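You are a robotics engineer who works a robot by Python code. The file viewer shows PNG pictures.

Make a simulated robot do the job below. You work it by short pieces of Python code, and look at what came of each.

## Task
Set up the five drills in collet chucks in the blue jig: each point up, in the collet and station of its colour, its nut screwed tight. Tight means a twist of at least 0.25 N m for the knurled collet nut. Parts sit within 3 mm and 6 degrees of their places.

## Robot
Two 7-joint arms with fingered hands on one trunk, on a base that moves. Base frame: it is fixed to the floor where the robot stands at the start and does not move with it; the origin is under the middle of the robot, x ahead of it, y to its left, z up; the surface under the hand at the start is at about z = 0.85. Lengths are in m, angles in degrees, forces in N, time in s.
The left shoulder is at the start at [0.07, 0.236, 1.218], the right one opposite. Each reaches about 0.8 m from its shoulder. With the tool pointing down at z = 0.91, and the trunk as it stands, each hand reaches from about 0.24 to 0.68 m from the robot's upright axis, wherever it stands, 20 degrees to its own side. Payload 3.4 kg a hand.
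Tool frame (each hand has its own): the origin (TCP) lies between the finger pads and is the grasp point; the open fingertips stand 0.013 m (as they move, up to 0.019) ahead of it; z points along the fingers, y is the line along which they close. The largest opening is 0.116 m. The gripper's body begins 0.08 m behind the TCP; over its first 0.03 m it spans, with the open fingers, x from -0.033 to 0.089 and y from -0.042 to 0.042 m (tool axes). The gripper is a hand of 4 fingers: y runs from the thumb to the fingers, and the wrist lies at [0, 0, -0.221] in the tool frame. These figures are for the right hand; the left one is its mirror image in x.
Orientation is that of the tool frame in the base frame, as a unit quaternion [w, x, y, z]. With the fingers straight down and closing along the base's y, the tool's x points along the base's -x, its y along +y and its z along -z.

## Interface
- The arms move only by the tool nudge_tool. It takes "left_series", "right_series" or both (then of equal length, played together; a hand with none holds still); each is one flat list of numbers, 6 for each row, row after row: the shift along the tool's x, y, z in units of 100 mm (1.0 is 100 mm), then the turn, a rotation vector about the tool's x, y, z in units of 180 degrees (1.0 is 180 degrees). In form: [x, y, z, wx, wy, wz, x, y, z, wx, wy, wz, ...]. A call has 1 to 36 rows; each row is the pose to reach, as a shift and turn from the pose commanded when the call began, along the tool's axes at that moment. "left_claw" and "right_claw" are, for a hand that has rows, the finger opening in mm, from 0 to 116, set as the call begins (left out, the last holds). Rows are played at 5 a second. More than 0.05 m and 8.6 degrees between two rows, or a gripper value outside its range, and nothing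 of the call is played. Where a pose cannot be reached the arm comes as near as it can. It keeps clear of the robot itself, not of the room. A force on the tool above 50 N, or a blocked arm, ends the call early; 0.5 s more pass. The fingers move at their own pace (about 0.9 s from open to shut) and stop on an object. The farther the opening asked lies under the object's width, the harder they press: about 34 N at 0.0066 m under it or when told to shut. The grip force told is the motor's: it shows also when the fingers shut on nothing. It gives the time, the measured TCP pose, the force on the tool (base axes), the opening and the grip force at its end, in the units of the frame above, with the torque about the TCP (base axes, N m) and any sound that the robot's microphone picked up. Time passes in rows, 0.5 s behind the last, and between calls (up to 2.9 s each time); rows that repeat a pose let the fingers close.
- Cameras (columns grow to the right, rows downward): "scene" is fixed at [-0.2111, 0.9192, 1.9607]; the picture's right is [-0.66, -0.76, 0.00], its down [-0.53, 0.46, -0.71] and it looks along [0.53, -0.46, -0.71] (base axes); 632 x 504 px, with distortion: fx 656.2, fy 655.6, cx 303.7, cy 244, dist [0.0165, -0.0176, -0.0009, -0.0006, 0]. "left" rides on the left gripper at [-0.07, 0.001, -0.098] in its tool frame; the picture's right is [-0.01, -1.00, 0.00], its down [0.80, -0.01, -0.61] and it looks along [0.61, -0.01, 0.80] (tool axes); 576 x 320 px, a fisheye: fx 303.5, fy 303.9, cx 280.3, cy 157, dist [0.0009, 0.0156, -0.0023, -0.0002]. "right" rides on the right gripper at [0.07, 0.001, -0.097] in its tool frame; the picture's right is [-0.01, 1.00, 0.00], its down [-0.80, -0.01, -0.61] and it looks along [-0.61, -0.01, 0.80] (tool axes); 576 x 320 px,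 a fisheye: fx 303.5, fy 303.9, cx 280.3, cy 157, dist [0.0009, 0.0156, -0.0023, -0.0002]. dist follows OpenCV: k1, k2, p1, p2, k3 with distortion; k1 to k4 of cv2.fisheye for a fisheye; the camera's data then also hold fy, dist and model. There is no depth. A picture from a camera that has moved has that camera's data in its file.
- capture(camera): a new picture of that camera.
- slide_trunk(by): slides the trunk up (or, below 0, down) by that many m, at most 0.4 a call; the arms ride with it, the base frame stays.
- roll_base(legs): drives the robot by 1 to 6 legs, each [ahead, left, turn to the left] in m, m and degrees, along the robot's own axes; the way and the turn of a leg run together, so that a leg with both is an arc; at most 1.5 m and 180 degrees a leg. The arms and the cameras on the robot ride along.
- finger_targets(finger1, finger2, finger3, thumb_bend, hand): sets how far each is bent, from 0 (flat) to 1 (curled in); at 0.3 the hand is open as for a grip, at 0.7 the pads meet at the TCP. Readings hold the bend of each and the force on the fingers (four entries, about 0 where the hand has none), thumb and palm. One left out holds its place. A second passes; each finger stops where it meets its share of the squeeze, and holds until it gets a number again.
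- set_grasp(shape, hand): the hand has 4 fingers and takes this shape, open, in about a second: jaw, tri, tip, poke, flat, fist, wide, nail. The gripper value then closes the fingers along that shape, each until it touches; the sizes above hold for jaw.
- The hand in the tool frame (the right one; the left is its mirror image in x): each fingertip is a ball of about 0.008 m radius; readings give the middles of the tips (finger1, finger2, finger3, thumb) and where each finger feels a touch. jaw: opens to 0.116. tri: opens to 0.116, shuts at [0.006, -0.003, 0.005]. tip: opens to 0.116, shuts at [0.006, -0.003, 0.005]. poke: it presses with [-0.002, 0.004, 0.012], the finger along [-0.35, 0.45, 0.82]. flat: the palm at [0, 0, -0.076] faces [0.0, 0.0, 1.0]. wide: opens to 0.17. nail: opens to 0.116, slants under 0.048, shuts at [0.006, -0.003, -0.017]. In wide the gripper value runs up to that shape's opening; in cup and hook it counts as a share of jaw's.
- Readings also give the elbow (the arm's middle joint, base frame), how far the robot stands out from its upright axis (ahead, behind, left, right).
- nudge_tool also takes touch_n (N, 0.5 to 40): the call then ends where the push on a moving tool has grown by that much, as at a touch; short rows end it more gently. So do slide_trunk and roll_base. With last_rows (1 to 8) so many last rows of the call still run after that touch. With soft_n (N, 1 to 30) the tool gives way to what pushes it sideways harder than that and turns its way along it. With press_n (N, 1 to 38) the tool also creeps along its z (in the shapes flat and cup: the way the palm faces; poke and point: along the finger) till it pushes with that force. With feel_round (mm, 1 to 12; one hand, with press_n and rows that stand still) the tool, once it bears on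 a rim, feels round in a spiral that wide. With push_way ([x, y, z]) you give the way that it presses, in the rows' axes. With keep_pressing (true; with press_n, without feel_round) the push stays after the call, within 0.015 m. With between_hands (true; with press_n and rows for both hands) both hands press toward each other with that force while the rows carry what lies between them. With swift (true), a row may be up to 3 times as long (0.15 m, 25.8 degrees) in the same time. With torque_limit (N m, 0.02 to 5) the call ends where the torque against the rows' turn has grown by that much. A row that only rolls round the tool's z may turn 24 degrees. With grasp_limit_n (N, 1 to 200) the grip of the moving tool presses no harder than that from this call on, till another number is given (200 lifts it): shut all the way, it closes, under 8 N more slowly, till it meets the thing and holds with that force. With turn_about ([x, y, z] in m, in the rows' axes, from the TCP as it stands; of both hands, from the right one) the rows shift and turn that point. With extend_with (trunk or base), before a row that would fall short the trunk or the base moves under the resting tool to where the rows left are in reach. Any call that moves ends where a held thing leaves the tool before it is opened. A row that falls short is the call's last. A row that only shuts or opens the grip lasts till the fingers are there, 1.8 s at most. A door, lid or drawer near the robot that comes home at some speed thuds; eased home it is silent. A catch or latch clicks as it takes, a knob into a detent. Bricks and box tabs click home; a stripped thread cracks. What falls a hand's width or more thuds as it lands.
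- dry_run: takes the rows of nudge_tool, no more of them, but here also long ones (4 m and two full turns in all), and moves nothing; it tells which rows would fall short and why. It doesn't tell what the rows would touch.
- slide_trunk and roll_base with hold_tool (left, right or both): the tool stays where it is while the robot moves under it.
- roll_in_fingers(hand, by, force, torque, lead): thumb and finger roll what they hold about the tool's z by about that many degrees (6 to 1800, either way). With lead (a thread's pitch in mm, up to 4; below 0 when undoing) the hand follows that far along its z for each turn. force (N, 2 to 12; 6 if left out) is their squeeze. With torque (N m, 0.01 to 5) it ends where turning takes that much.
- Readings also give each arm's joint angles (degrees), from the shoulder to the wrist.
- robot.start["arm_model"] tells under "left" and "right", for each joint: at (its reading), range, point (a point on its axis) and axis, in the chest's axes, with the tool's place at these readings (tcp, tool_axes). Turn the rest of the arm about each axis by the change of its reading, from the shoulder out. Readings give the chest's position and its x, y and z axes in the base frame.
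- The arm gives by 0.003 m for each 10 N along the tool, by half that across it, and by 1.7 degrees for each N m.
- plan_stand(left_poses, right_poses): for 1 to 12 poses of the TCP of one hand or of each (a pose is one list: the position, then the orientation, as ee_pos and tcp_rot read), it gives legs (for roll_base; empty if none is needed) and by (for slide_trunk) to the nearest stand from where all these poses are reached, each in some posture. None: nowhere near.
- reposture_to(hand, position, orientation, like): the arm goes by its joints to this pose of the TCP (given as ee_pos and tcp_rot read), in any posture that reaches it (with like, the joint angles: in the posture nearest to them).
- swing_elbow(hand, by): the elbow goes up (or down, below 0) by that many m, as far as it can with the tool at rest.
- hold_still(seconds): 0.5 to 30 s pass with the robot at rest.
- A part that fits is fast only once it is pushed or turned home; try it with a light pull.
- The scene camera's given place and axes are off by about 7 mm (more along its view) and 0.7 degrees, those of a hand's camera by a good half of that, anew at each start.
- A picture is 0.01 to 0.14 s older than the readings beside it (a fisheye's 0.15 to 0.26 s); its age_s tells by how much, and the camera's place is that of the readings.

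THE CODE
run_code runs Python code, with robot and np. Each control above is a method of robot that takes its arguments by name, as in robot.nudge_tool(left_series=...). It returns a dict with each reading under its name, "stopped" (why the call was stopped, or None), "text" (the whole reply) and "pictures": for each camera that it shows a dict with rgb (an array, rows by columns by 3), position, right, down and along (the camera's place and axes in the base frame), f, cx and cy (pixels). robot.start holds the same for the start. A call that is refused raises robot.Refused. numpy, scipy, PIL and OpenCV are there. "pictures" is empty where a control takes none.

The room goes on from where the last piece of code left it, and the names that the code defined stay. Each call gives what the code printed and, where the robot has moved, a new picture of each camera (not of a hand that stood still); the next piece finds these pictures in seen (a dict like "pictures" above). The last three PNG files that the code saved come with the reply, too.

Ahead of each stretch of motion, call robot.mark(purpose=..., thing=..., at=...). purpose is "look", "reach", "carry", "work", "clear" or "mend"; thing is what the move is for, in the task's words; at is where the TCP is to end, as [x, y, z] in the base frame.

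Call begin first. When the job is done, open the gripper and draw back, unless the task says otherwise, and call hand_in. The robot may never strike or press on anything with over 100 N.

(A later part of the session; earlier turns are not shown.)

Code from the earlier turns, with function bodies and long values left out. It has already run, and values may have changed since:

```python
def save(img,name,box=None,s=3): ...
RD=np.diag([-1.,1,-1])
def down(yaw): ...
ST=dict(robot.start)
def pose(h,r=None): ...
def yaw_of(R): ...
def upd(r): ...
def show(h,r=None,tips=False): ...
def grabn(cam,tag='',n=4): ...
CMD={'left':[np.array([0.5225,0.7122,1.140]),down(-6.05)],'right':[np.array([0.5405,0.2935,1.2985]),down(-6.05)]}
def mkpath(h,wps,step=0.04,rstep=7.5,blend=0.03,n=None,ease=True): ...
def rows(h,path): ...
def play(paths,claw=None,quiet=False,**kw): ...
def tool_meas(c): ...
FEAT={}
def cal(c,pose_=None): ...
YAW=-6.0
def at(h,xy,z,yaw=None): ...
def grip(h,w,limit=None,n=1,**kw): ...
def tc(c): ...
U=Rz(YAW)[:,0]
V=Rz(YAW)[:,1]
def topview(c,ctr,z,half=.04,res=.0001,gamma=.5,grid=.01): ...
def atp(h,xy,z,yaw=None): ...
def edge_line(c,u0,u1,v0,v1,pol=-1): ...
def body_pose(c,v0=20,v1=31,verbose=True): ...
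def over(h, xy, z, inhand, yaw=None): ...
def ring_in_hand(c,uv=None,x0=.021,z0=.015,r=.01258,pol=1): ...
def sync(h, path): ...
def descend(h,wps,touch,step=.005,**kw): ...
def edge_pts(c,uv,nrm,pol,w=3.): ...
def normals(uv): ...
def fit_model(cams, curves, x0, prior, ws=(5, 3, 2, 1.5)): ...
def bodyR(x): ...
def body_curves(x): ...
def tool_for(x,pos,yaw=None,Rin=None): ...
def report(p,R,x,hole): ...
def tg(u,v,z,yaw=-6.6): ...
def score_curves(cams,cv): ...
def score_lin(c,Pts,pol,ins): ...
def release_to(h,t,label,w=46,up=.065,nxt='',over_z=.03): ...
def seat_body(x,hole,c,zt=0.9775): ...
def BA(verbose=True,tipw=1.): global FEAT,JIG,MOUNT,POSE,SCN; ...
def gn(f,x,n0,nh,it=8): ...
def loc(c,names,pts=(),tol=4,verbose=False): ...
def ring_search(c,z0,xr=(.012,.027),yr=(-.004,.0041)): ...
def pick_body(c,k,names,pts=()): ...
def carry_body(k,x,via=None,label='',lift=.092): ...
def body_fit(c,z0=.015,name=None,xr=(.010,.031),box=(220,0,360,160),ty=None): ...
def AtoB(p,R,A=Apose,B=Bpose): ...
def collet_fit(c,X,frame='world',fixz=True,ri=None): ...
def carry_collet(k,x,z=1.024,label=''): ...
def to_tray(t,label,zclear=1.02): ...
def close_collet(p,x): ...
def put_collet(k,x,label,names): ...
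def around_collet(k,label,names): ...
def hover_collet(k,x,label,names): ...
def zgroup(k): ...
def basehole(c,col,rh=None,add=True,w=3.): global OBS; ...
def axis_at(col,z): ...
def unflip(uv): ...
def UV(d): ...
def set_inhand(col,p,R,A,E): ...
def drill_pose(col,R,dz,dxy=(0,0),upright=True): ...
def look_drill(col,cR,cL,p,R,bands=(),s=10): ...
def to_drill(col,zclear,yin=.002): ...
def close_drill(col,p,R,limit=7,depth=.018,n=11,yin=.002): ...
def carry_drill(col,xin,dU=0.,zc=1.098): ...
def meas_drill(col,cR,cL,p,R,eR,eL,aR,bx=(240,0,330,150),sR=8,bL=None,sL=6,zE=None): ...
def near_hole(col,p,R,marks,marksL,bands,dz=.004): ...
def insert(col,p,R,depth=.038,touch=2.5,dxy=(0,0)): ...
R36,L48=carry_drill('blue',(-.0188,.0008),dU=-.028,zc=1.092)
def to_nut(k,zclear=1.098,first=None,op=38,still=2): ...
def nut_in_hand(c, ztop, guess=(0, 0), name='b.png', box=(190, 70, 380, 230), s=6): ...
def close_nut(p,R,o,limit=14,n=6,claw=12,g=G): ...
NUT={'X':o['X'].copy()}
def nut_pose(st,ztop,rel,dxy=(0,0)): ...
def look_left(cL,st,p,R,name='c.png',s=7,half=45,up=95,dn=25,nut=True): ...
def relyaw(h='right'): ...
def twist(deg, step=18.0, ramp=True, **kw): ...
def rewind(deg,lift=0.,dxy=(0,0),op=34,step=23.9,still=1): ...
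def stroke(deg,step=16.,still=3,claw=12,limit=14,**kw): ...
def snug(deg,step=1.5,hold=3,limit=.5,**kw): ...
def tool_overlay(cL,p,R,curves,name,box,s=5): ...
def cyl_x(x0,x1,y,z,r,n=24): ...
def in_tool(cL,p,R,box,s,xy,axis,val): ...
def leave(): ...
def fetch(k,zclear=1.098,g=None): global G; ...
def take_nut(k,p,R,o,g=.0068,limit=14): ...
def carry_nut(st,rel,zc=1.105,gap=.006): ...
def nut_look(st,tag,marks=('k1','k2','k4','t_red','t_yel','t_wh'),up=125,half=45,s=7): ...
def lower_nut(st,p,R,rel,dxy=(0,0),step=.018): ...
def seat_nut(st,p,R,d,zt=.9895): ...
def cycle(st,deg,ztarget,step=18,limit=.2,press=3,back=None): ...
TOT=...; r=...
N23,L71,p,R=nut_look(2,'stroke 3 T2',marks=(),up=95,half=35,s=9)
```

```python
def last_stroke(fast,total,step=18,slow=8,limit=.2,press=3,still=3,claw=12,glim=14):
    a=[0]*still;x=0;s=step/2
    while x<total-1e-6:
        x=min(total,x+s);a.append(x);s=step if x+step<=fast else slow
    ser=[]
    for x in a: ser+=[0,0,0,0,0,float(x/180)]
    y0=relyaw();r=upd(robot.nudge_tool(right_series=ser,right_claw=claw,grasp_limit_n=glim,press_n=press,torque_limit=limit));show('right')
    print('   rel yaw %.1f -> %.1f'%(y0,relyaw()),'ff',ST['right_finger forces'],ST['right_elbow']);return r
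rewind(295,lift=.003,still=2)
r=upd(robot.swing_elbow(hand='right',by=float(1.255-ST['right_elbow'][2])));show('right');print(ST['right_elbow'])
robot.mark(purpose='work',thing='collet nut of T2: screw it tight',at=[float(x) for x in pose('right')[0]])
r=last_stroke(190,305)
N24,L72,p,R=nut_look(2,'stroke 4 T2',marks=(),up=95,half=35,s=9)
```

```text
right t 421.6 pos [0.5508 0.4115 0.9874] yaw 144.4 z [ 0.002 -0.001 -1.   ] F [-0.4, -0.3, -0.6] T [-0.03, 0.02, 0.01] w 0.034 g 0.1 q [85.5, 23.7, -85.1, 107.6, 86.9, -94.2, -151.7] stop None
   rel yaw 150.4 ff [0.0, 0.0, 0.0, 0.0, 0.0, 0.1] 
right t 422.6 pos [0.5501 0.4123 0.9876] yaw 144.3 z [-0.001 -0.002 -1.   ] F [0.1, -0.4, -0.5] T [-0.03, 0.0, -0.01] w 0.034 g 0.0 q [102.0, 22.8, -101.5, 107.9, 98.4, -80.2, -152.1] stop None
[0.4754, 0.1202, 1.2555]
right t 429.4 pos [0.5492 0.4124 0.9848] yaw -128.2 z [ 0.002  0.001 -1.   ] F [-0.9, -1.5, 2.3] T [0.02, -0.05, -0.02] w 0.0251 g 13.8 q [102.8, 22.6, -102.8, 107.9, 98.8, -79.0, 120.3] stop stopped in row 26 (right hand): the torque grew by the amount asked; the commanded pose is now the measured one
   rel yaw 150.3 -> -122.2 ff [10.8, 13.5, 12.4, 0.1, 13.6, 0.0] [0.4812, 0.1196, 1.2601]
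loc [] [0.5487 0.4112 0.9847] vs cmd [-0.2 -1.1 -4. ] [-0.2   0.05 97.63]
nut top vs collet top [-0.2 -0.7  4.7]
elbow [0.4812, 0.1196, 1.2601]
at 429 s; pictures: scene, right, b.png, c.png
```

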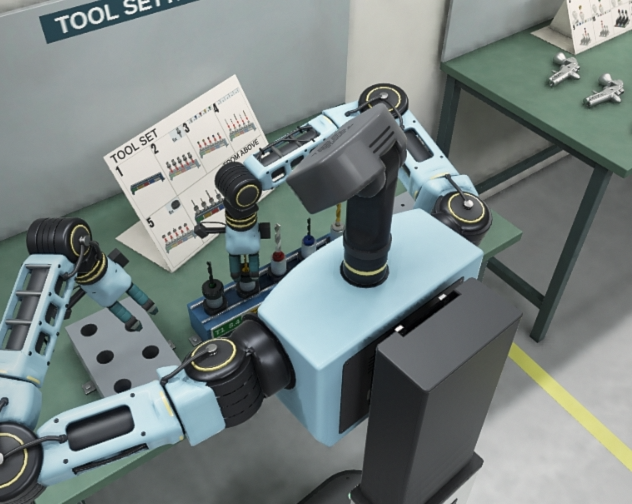

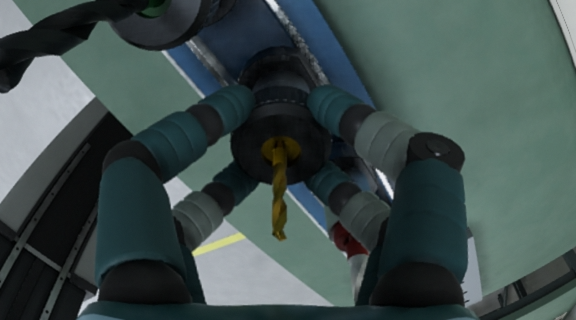

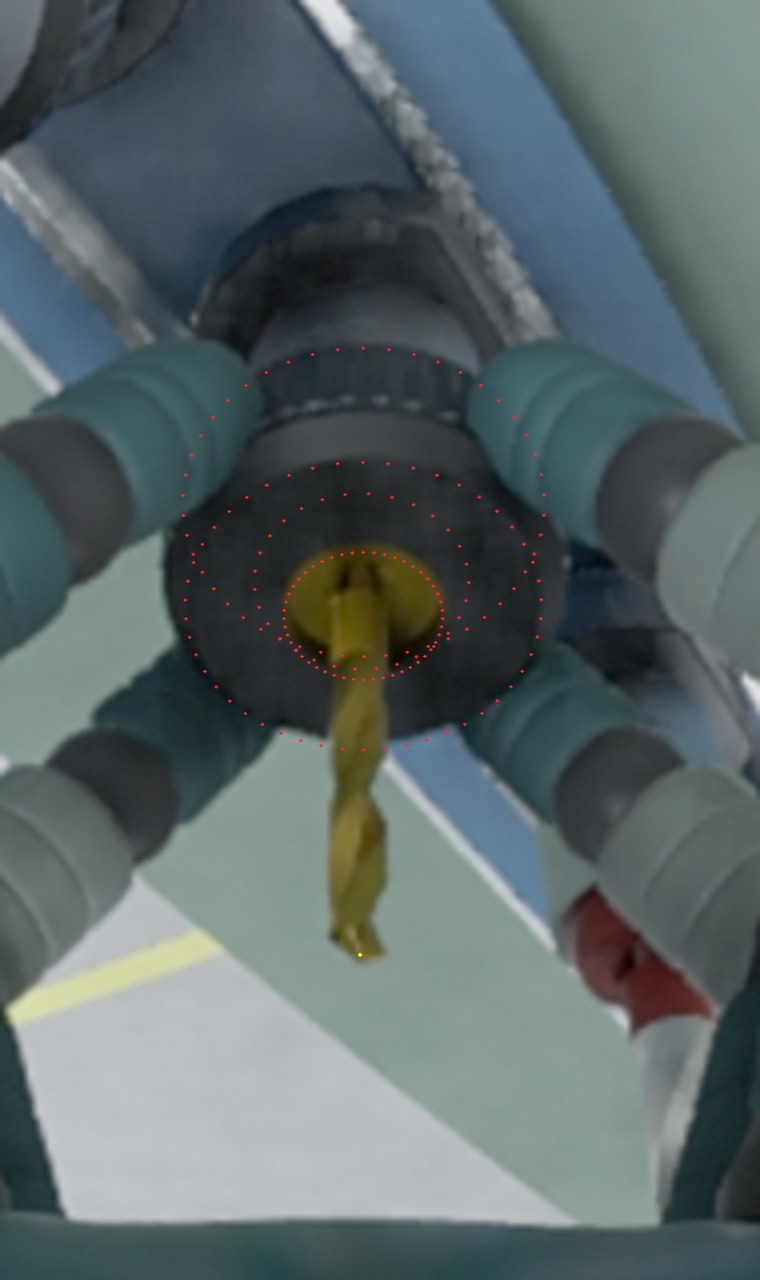

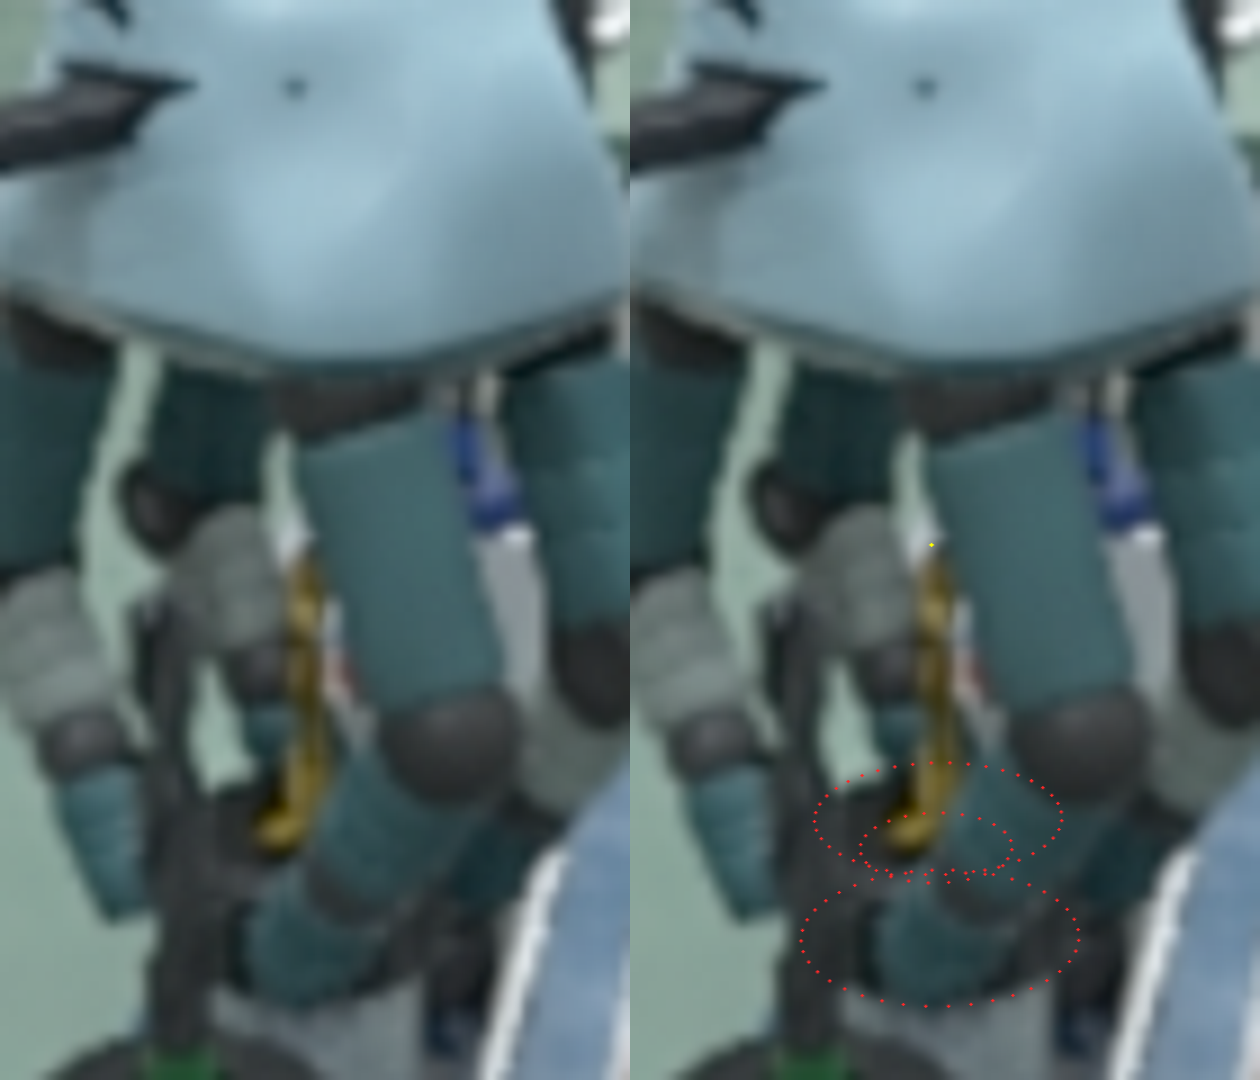

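```python
def tighten(st,first=7.,target=.37,**kw):
    robot.mark(purpose='work',thing='collet nut of T%d: snug it tight'%st,at=[float(x) for x in pose('right')[0]])
    r=snug(first,step=1.8,hold=2,limit=.55,**kw);hist=[(relyaw(),ST['right_ft_torque'][2])]
    for i in range(4):
        T=ST['right_ft_torque'][2]
        if T>=target or r['stopped']: break
        sl=.04 if i==0 else max(.008,(hist[-1][1]-hist[-2][1])/max(.5,hist[-2][0]-hist[-1][0]))
        r=snug(float(np.clip((target+.04-T)/sl,1.5,9)),step=1.8,hold=2,limit=.4,**kw);hist.append((relyaw(),ST['right_ft_torque'][2]))
    print(hist);return r
r=tighten(2)
```

```text
right t 431.4 pos [0.5492 0.4125 0.9848] yaw -134.1 z [ 0.003  0.003 -1.   ] F [-0.9, -0.3, 0.0] T [-0.03, 0.03, 0.36] w 0.0248 g 13.6 q [102.8, 22.7, -102.8, 108.1, 98.7, -78.9, 126.2] stop None
   rel yaw -122.2 -> -128.1 ff [16.2, 13.7, 16.9, 0.1, 14.1, 0.1] [('left_mean force', [-0.24, 0.23, -0.21]), ('right_mean force', [-1.52, -0.81, 0.96])]
right t 432.1 pos [0.5492 0.4125 0.9848] yaw -135.5 z [ 0.004 -0.    -1.   ] F [-1.7, -1.1, 1.5] T [-0.02, 0.04, 0.44] w 0.0249 g 13.8 q [102.9, 22.6, -102.8, 108.0, 98.7, -79.0, 127.6] stop None
   rel yaw -128.1 -> -129.5 ff [17.3, 13.6, 17.7, 0.0, 14.2, 0.0] [('left_mean force', [-0.06, 0.19, -0.09]), ('right_mean force', [-1.45, -0.79, 1.87])]
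[(np.float64(-128.09923794116904), 0.36), (np.float64(-129.4829634481535), 0.44)]
at 432 s; pictures: scene, right
```

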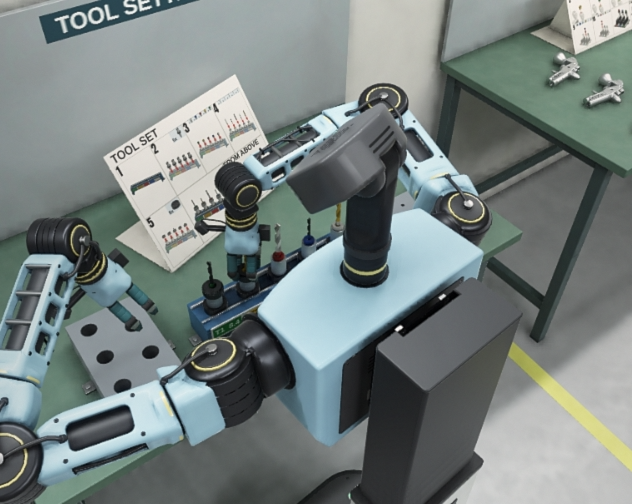

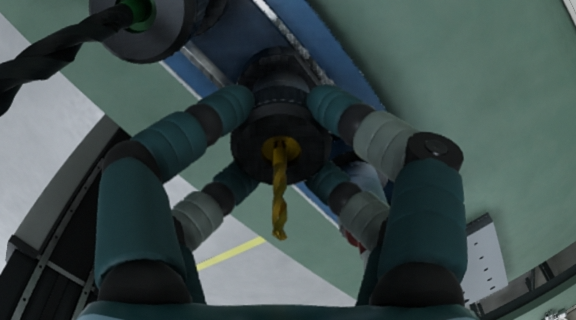

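```python
def to_nut(k,zclear=1.104,op=38,still=2):
    n=FEAT['n%d'%k];t=at('right',n,.913)
    p,R=CMD['right'];robot.mark(purpose='clear',thing='finished station',at=list(np.r_[p[:2],zclear]))
    v5=(p-FEAT['h5'])@V;y0=(yaw_of(R)-YAW+180)%360-180;l0=v5+.06;l1=(FEAT['h5']-n)@V-.06
    w=[(np.r_[p[:2],zclear+.006],R,.016),(np.r_[(p-V*l0-.06*U)[:2],zclear],down(YAW+y0*l1/(l0+l1)*.8),.05),(np.r_[t[0][:2],t[0][2]+.08],t[1],.04),t]
    path=[(p,R)]*still+mkpath('right',w,step=.042,rstep=8.4);path+=[path[-1]]*2;print(len(path),'rows')
    dd=robot.dry_run(right_series=rows('right',path))['text'];assert dd.startswith('every row'),dd
    robot.mark(purpose='reach',thing='collet nut',at=list(t[0]-[0,0,.026]))
    r=play({'right':path},{'right':op});assert not r['stopped']
    c=grabn('right','over n%d'%k,4)
    p,R=loc(c,['t_red','t_yel','t_wh','t_gr','t_bl']+['n%d'%j for j in range(k,6)])
    x=RD@R.T@(n-p);print(x);o=nut_in_hand(c,x[2],x[:2],box=(190,40,380,200));return c,p,R,o
leave()
N25,p,R,o=to_nut(3)
L73=grabn('left','T2 done',4);POSE[L73['id']]=POSE[L48['id']];save(L73['rgb'][::-1,::-1].copy(),'c.png',(245,25,335,205),7)
```

```text
33 rows
right t 440.2 pos [ 0.4363 -0.0672  0.9112] yaw -6.2 z [-0.002  0.    -1.   ] F [0.0, -0.1, -0.7] T [-0.01, 0.0, -0.02] w 0.0387 g 0.1 q [95.7, 112.6, -107.6, 116.6, 82.5, -80.1, -79.9] stop None
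   meas-cmd mm [-2.  -0.  -1.8] rot [ 0.01  0.11 -0.19]
loc ['t_red', 't_yel', 't_wh', 't_gr', 'n3', 'n4', 'n5'] [ 0.4369 -0.0676  0.9112] vs cmd [-1.4 -0.4 -1.8] [ 0.09  0.07 -0.13]
[ 0.0014  0.0005 -0.0224]
nut in hand [  1.47   0.58 -22.36] r 8.07 mad 0.15
at 440 s; pictures: scene, right, b.png, c.png
```

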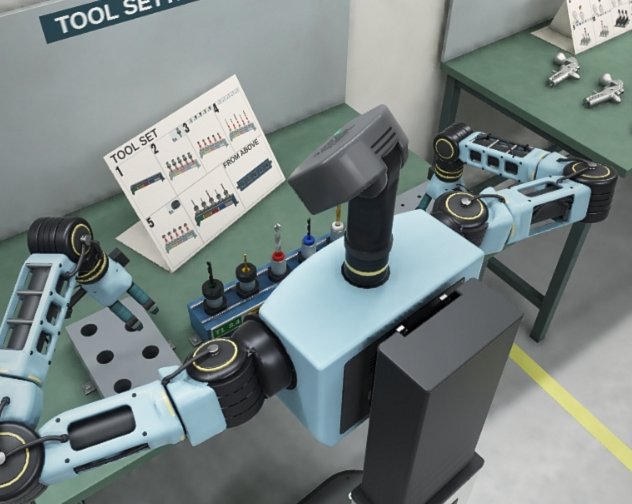

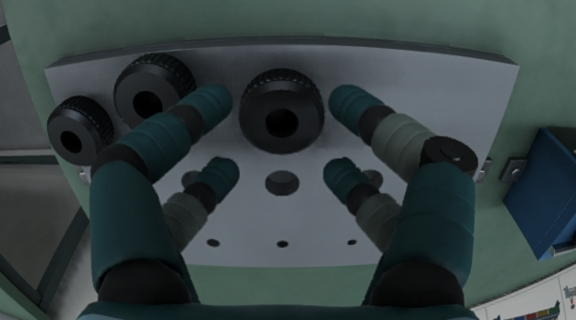

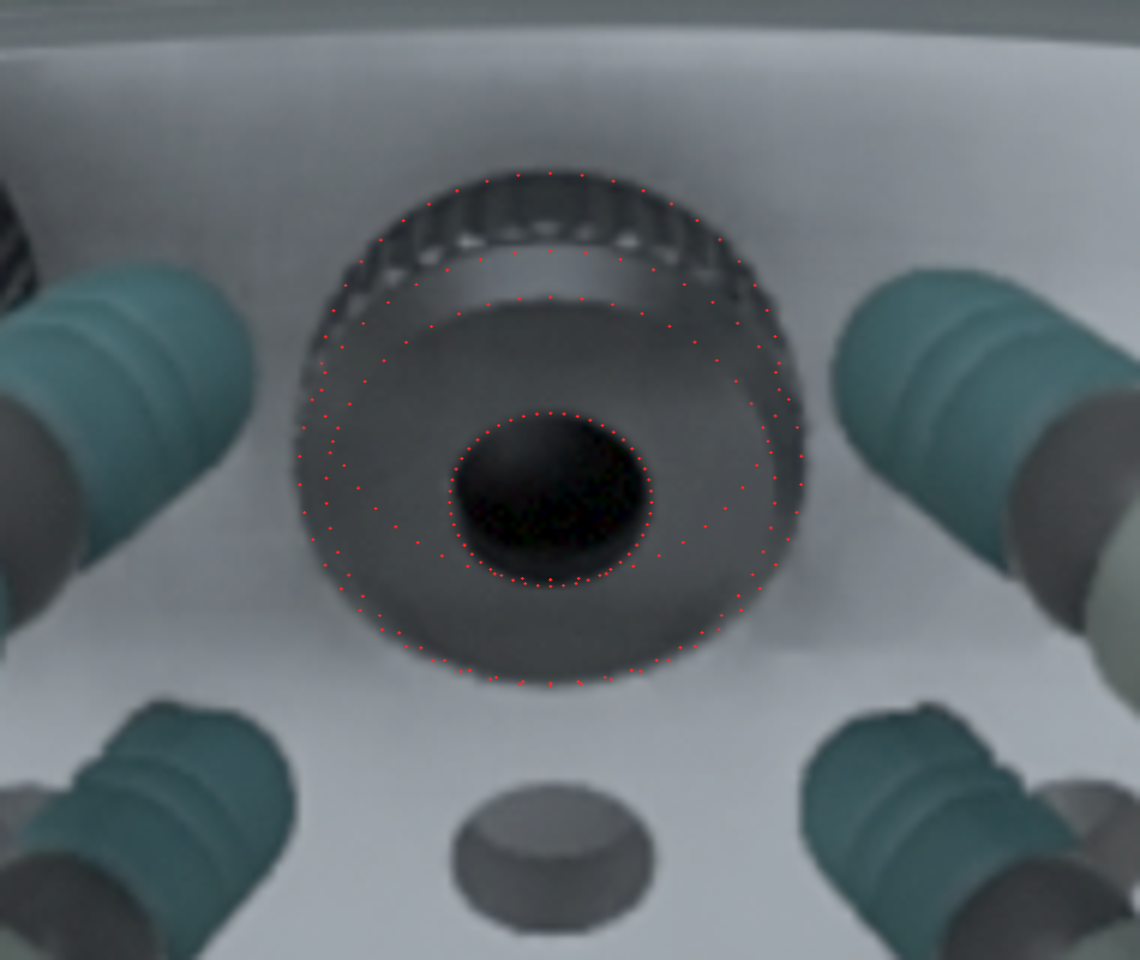

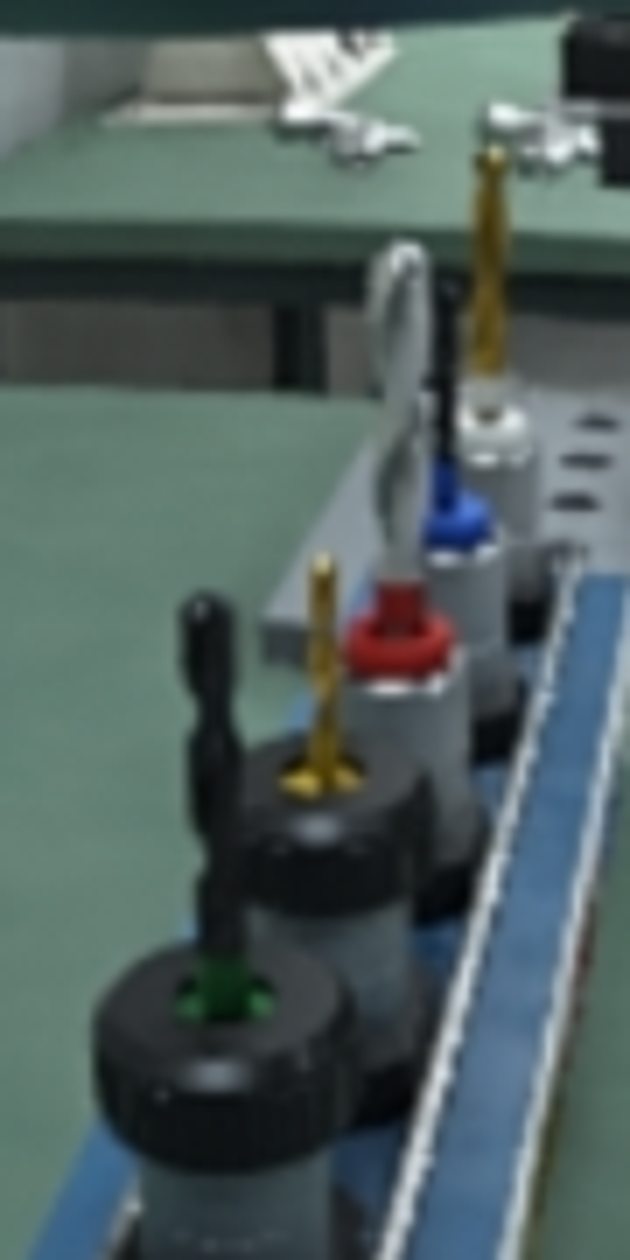

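```python
N26,p,R,o=take_nut(3,p,R,o,g=.0065)
assert min(ST['right_finger forces'][i] for i in(0,1,2,4))>5 and np.linalg.norm(NUT['X'][:2])<.002
path=carry_nut(4,130,zc=1.100)
r=play({'right':path});show('right',tips=True)
N27,L74,p,R=nut_look(4,'nut over T4',marks=('k1','k2','k4'),up=75,half=30,s=10)
```

```text
right t 441.5 pos [ 0.4374 -0.0682  0.8864] yaw -6.2 z [-0.002  0.002 -1.   ] F [-0.2, -1.0, 1.2] T [0.04, 0.02, -0.01] w 0.0387 g 0.1 q [93.9, 110.9, -110.7, 114.9, 81.4, -75.3, -79.6] stop None
   meas-cmd mm [-1.1 -1.  -0.6] rot [ 0.12  0.11 -0.19]
right t 443.0 pos [ 0.4376 -0.0683  0.8859] yaw -6.2 z [-0.002  0.002 -1.   ] F [1.0, 0.5, 1.1] T [-0.02, -0.01, 0.01] w 0.0204 g 13.9 q [93.8, 110.8, -110.7, 114.8, 81.4, -75.2, -79.6] stop None
   tips [[0.0185, 0.0178, 0.0041], [-0.019, 0.0186, 0.0044], [-0.0183, -0.0169, 0.0048], [0.0193, -0.0165, 0.004]] ff [12.5, 13.1, 11.7, 0.0, 12.6, 0.0] bend [0.64, 0.63, 0.64, 0.64]
[[0.0142, 0.0136, 0.0038], [-0.0153, 0.0158, 0.0035], [-0.0152, -0.0142, 0.0052], [0.0159, -0.012, 0.0043]]
loc ['t_red', 't_yel', 't_wh', 't_gr', 'n5'] [ 0.4383 -0.0673  0.8868] vs cmd [-0.2 -0.1 -0.2] [ 0.    0.1  -0.22]
nut in hand [0.62 0.73 1.97] r 8.08 mad 0.12
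T4 nut bottom over point mm 6
T5 nut bottom over point mm 17
28 rows
right t 450.2 pos [0.5339 0.258  1.0704] yaw 124.1 z [ 0.003  0.005 -1.   ] F [0.2, 0.9, -0.6] T [-0.02, -0.03, 0.0] w 0.0199 g 14.3 q [103.3, 55.6, -87.4, 123.1, 103.7, -96.8, -146.7] stop None
   meas-cmd mm [-1.   2.   2.6] rot [ 0.3  -0.16  0.05]
right t 450.2 pos [0.5339 0.258  1.0704] yaw 124.1 z [ 0.003  0.005 -1.   ] F [0.2, 0.9, -0.6] T [-0.02, -0.03, 0.0] w 0.0199 g 14.3 q [103.3, 55.6, -87.4, 123.1, 103.7, -96.8, -146.7] stop None
   tips [[0.0194, 0.017, 0.0038], [-0.019, 0.0186, 0.0044], [-0.0188, -0.0176, 0.0038], [0.0193, -0.0165, 0.004]] ff [14.3, 15.3, 14.9, 0.0, 14.2, 0.0] bend [0.64, 0.64, 0.64, 0.64]
loc ['k1', 'k2', 'k4'] [0.533  0.258  1.0702] vs cmd [-2.   2.   2.3] [ 0.41  0.06 -0.01]
nut top vs collet top [-2.2  1.8 86.5]
elbow [0.3896, -0.0107, 1.2437]
at 450 s; pictures: scene, right, b.png, c.png
```

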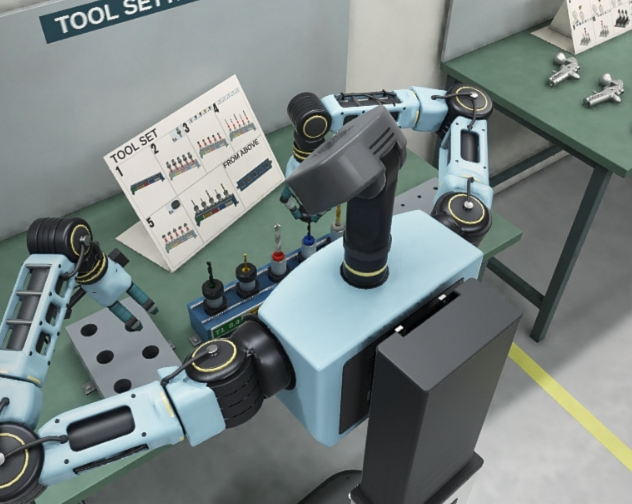

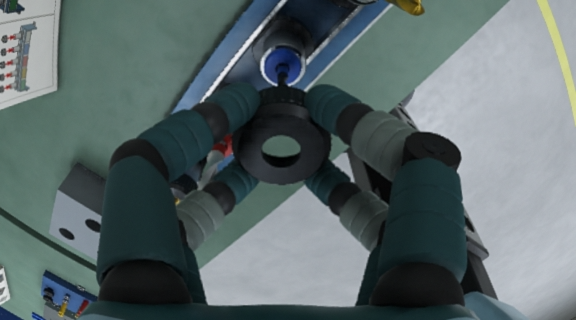

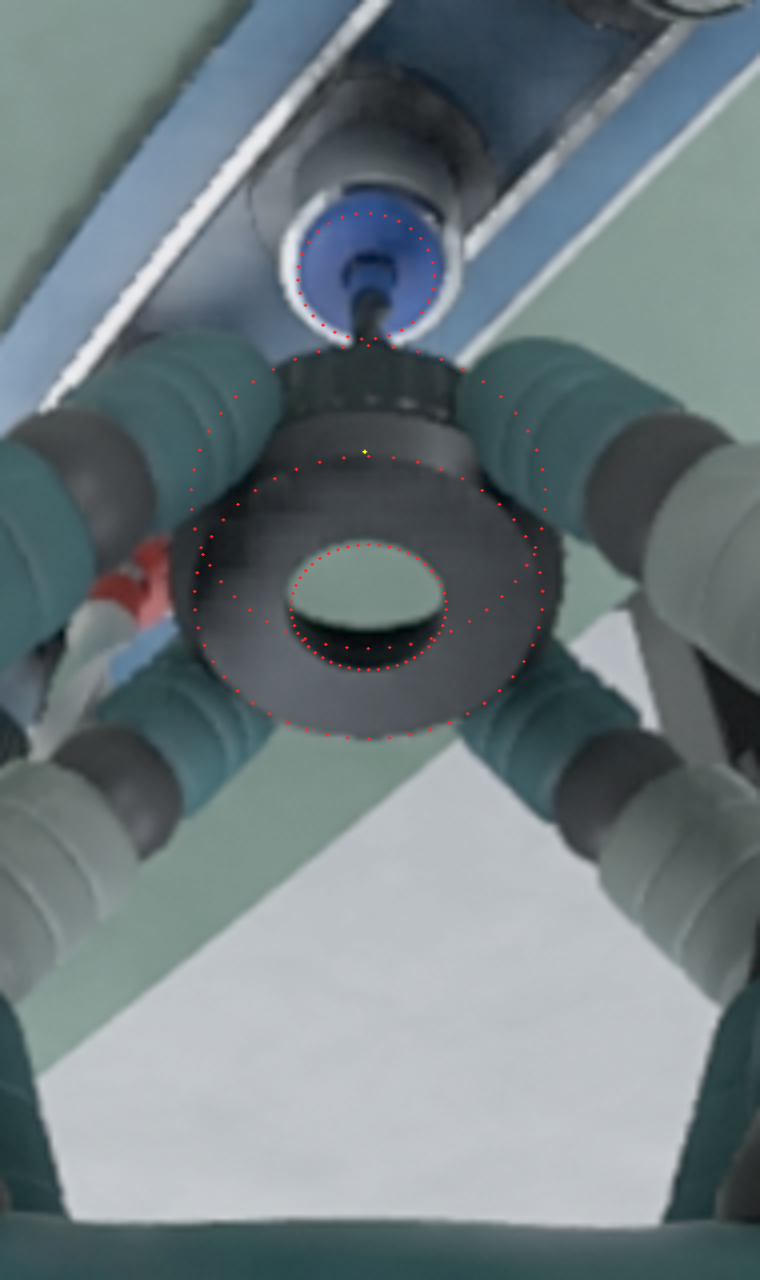

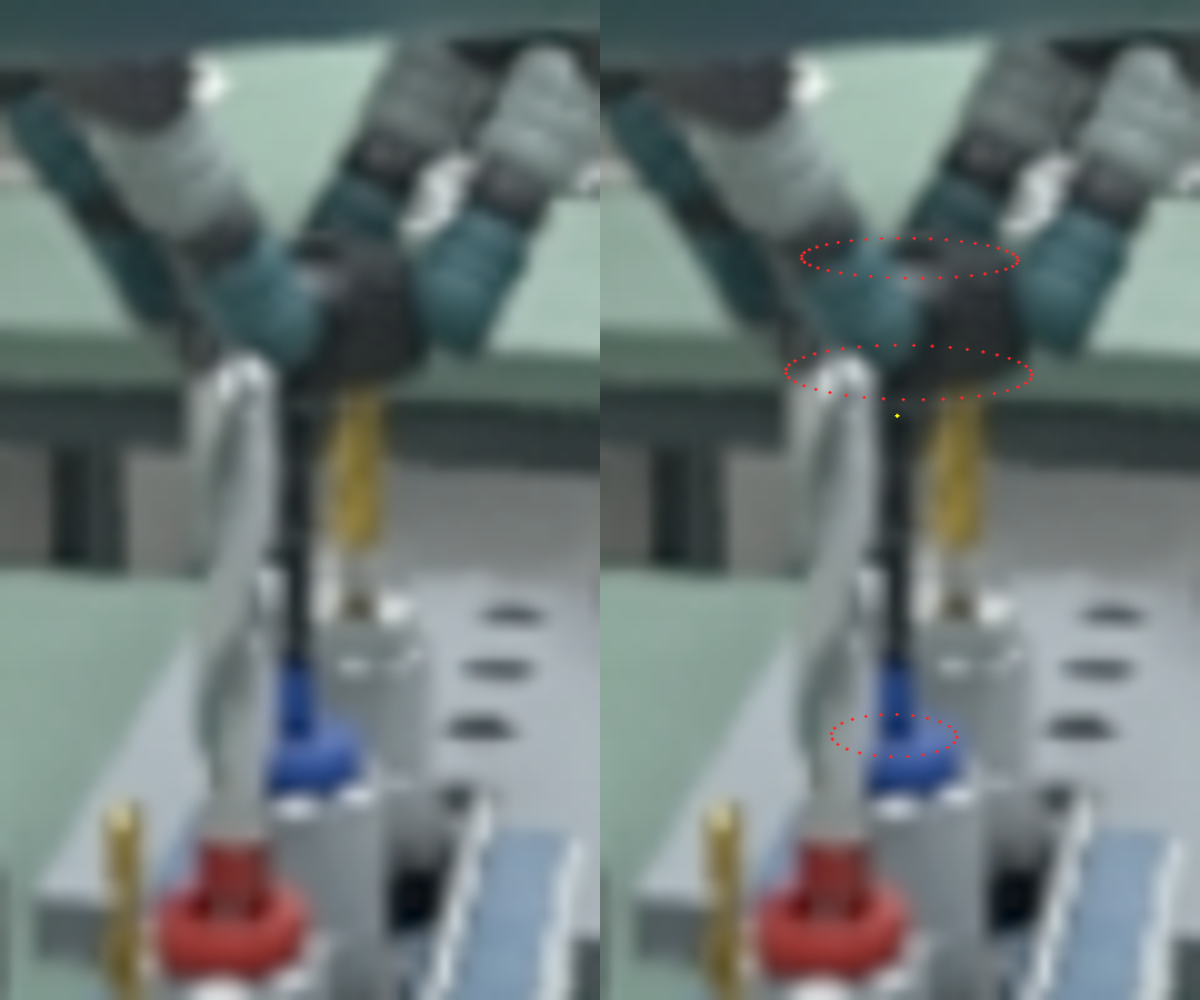

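```python
lower_nut(4,p,R,130,(-.0004,0))
N28,L75,p,R=nut_look(4,'nut low T4',marks=('k1','k2','k4'),up=75,half=30,s=10)
```

```text
right t 452.3 pos [0.5345 0.2549 1.0057] yaw 124.0 z [ 0.001 -0.007 -1.   ] F [-0.1, 0.1, 0.2] T [0.0, -0.01, -0.01] w 0.0198 g 14.2 q [95.8, 56.9, -92.6, 125.5, 93.5, -90.3, -146.6] stop None
   meas-cmd mm [-0.1 -1.1 -0.9] rot [-0.41 -0.04  0.05]
loc ['k1', 'k2', 'k4'] [0.5343 0.2539 1.0057] vs cmd [-0.3 -2.1 -0.9] [-0.29 -0.02  0.04]
nut top vs collet top [-0.4 -2.1 22.1]
elbow [0.3879, -0.0117, 1.2253]
at 452 s; pictures: scene, right, b.png, c.png
```

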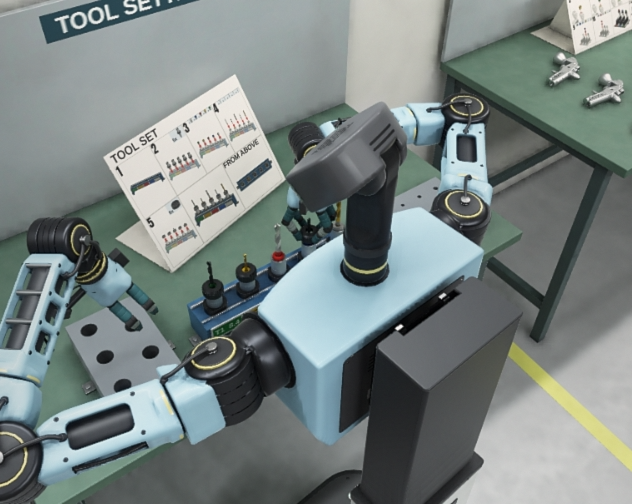

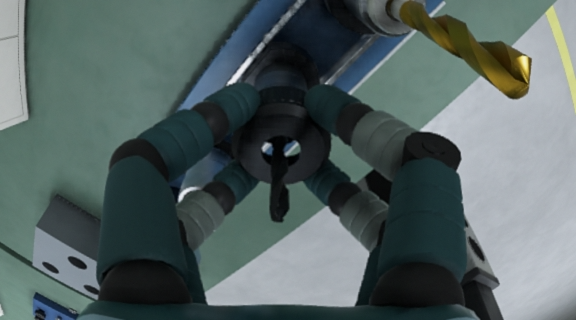

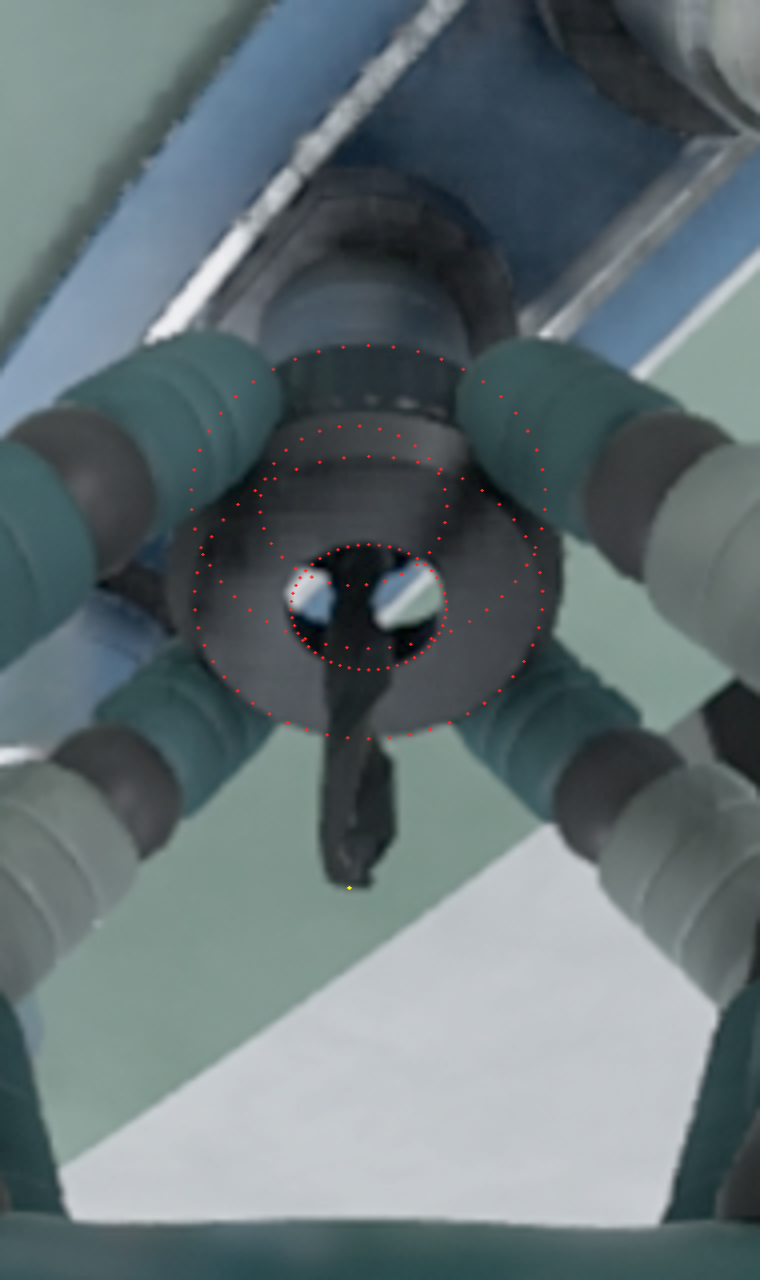

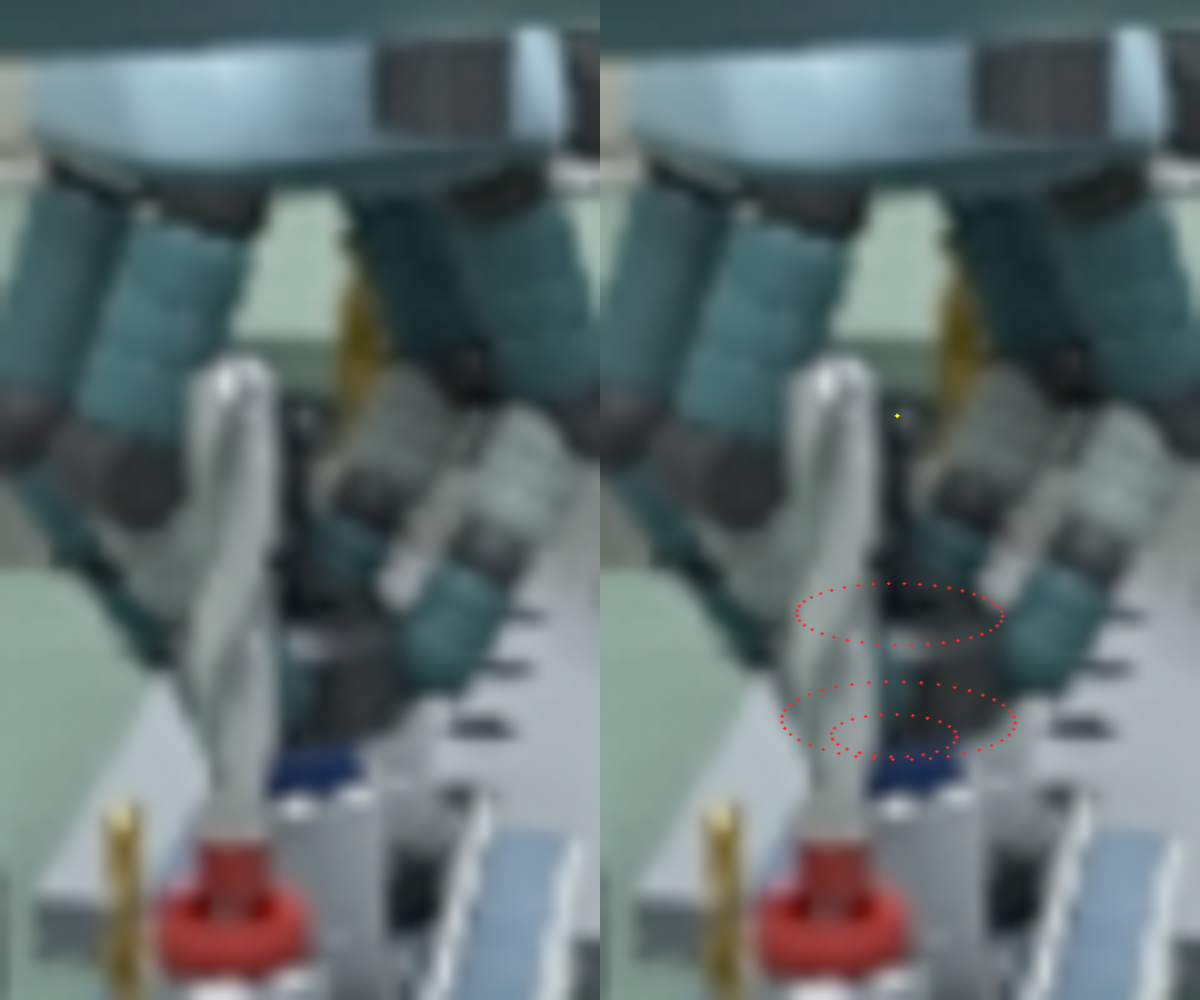

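```python
r=seat_nut(4,p,R,(0.0,.0016))
N29,L76,p,R=nut_look(4,'nut on T4',marks=('k1','k2','k4'),up=75,half=30,s=10)
```

```text
right t 454.1 pos [0.5357 0.2566 0.9918] yaw 124.1 z [-0.    -0.004 -1.   ] F [-2.5, 0.8, -2.4] T [0.02, 0.0, -0.02] w 0.0199 g 14.0 q [94.0, 56.5, -93.4, 125.3, 91.5, -89.0, -146.4] stop stopped in row 6 (right hand): the force on the tool changed by as much as was asked; the commanded pose now lies on the row's line, as far along as the tool got
   meas-cmd mm [1.2 1.1 4.3] rot [0.03 0.02 0.02]
loc ['k1', 'k2', 'k4'] [0.5342 0.2546 0.992 ] vs cmd [-0.3 -0.9  0.2] [-0.01 -0.04 -0.02]
nut top vs collet top [-0.6 -1.4  8.4]
elbow [0.392, -0.0135, 1.2208]
at 454 s; pictures: scene, right, b.png, c.png
```

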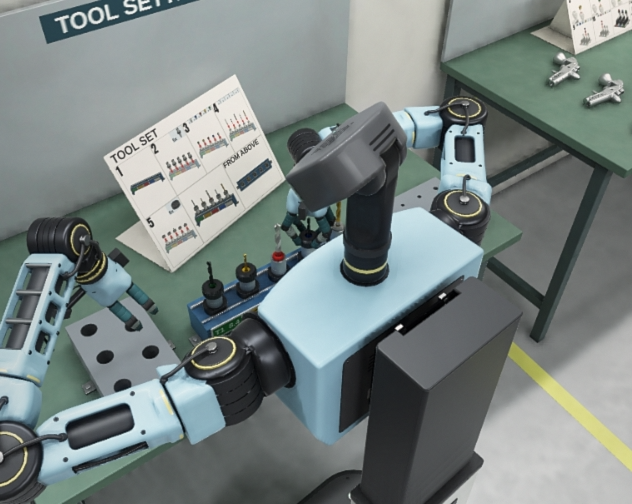

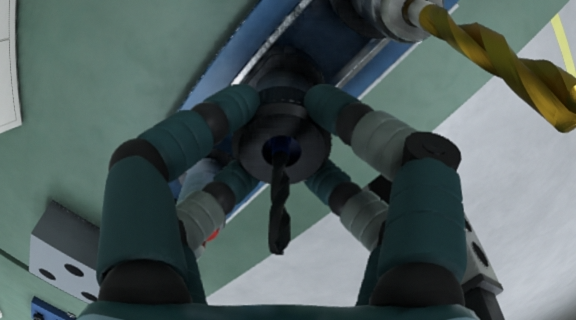

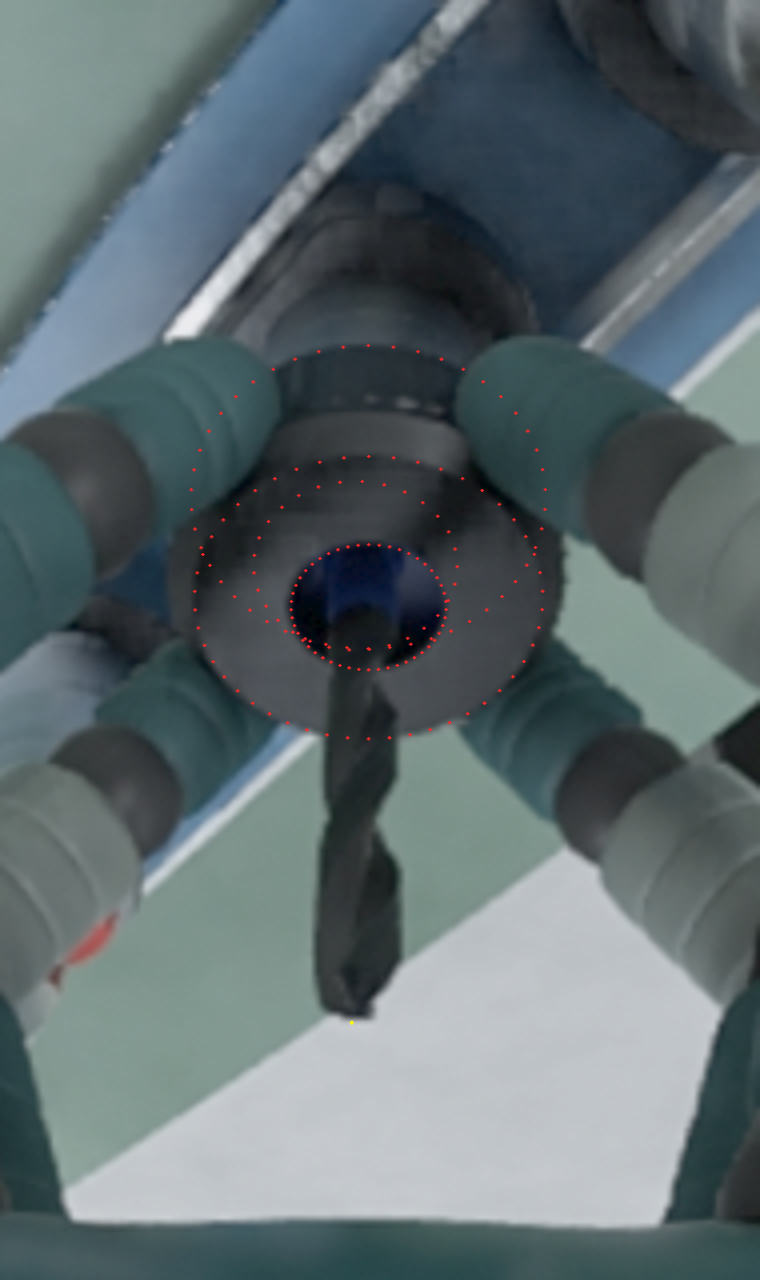

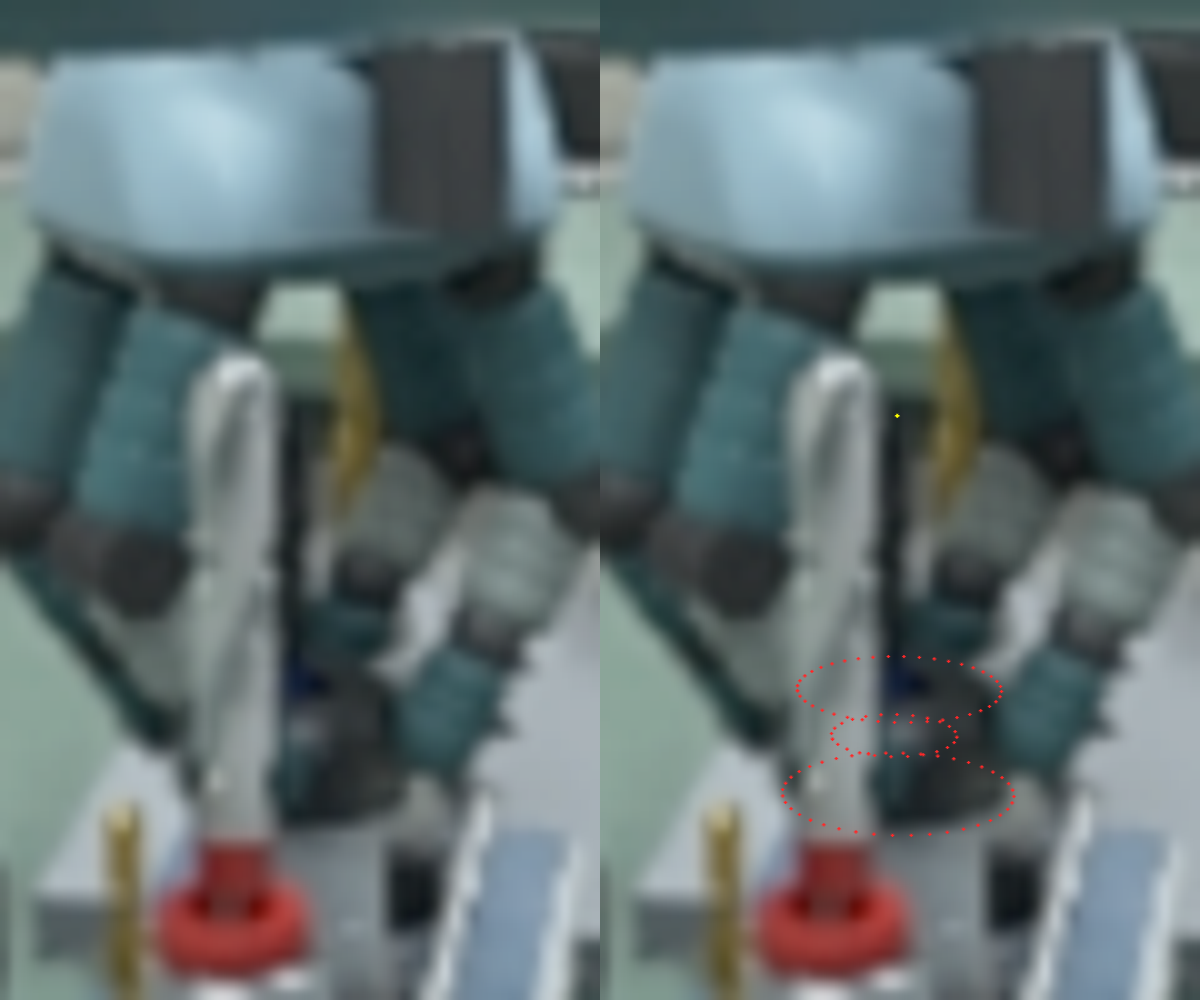

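```python
robot.mark(purpose='work',thing='collet nut of T4: screw it on',at=[float(x) for x in p])
r=stroke(285,18,still=1,press_n=4,torque_limit=.2);print(ST['right_elbow'])
N30,L77,p,R=nut_look(4,'stroke 1 T4',marks=(),up=75,half=30,s=10)
```

```text
right t 458.4 pos [0.5358 0.2563 0.989 ] yaw -161.1 z [-0.001 -0.004 -1.   ] F [-3.6, 3.3, 0.8] T [0.09, 0.08, 0.07] w 0.0212 g 13.9 q [83.3, 56.3, -82.6, 125.3, 87.8, -93.9, 138.7] stop None
   rel yaw 130.1 -> -155.1 ff [14.6, 15.2, 19.1, 0.0, 15.6, 0.0] TEXT: 
[0.3913, -0.0153, 1.192]
loc [] [0.5344 0.2556 0.9903] vs cmd [-0.1  0.1 -1.5] [-0.06  0.39 74.8 ]
nut top vs collet top [ 0.1 -1.4  6.7]
elbow [0.3913, -0.0153, 1.192]
at 458 s; pictures: scene, right, b.png, c.png
```

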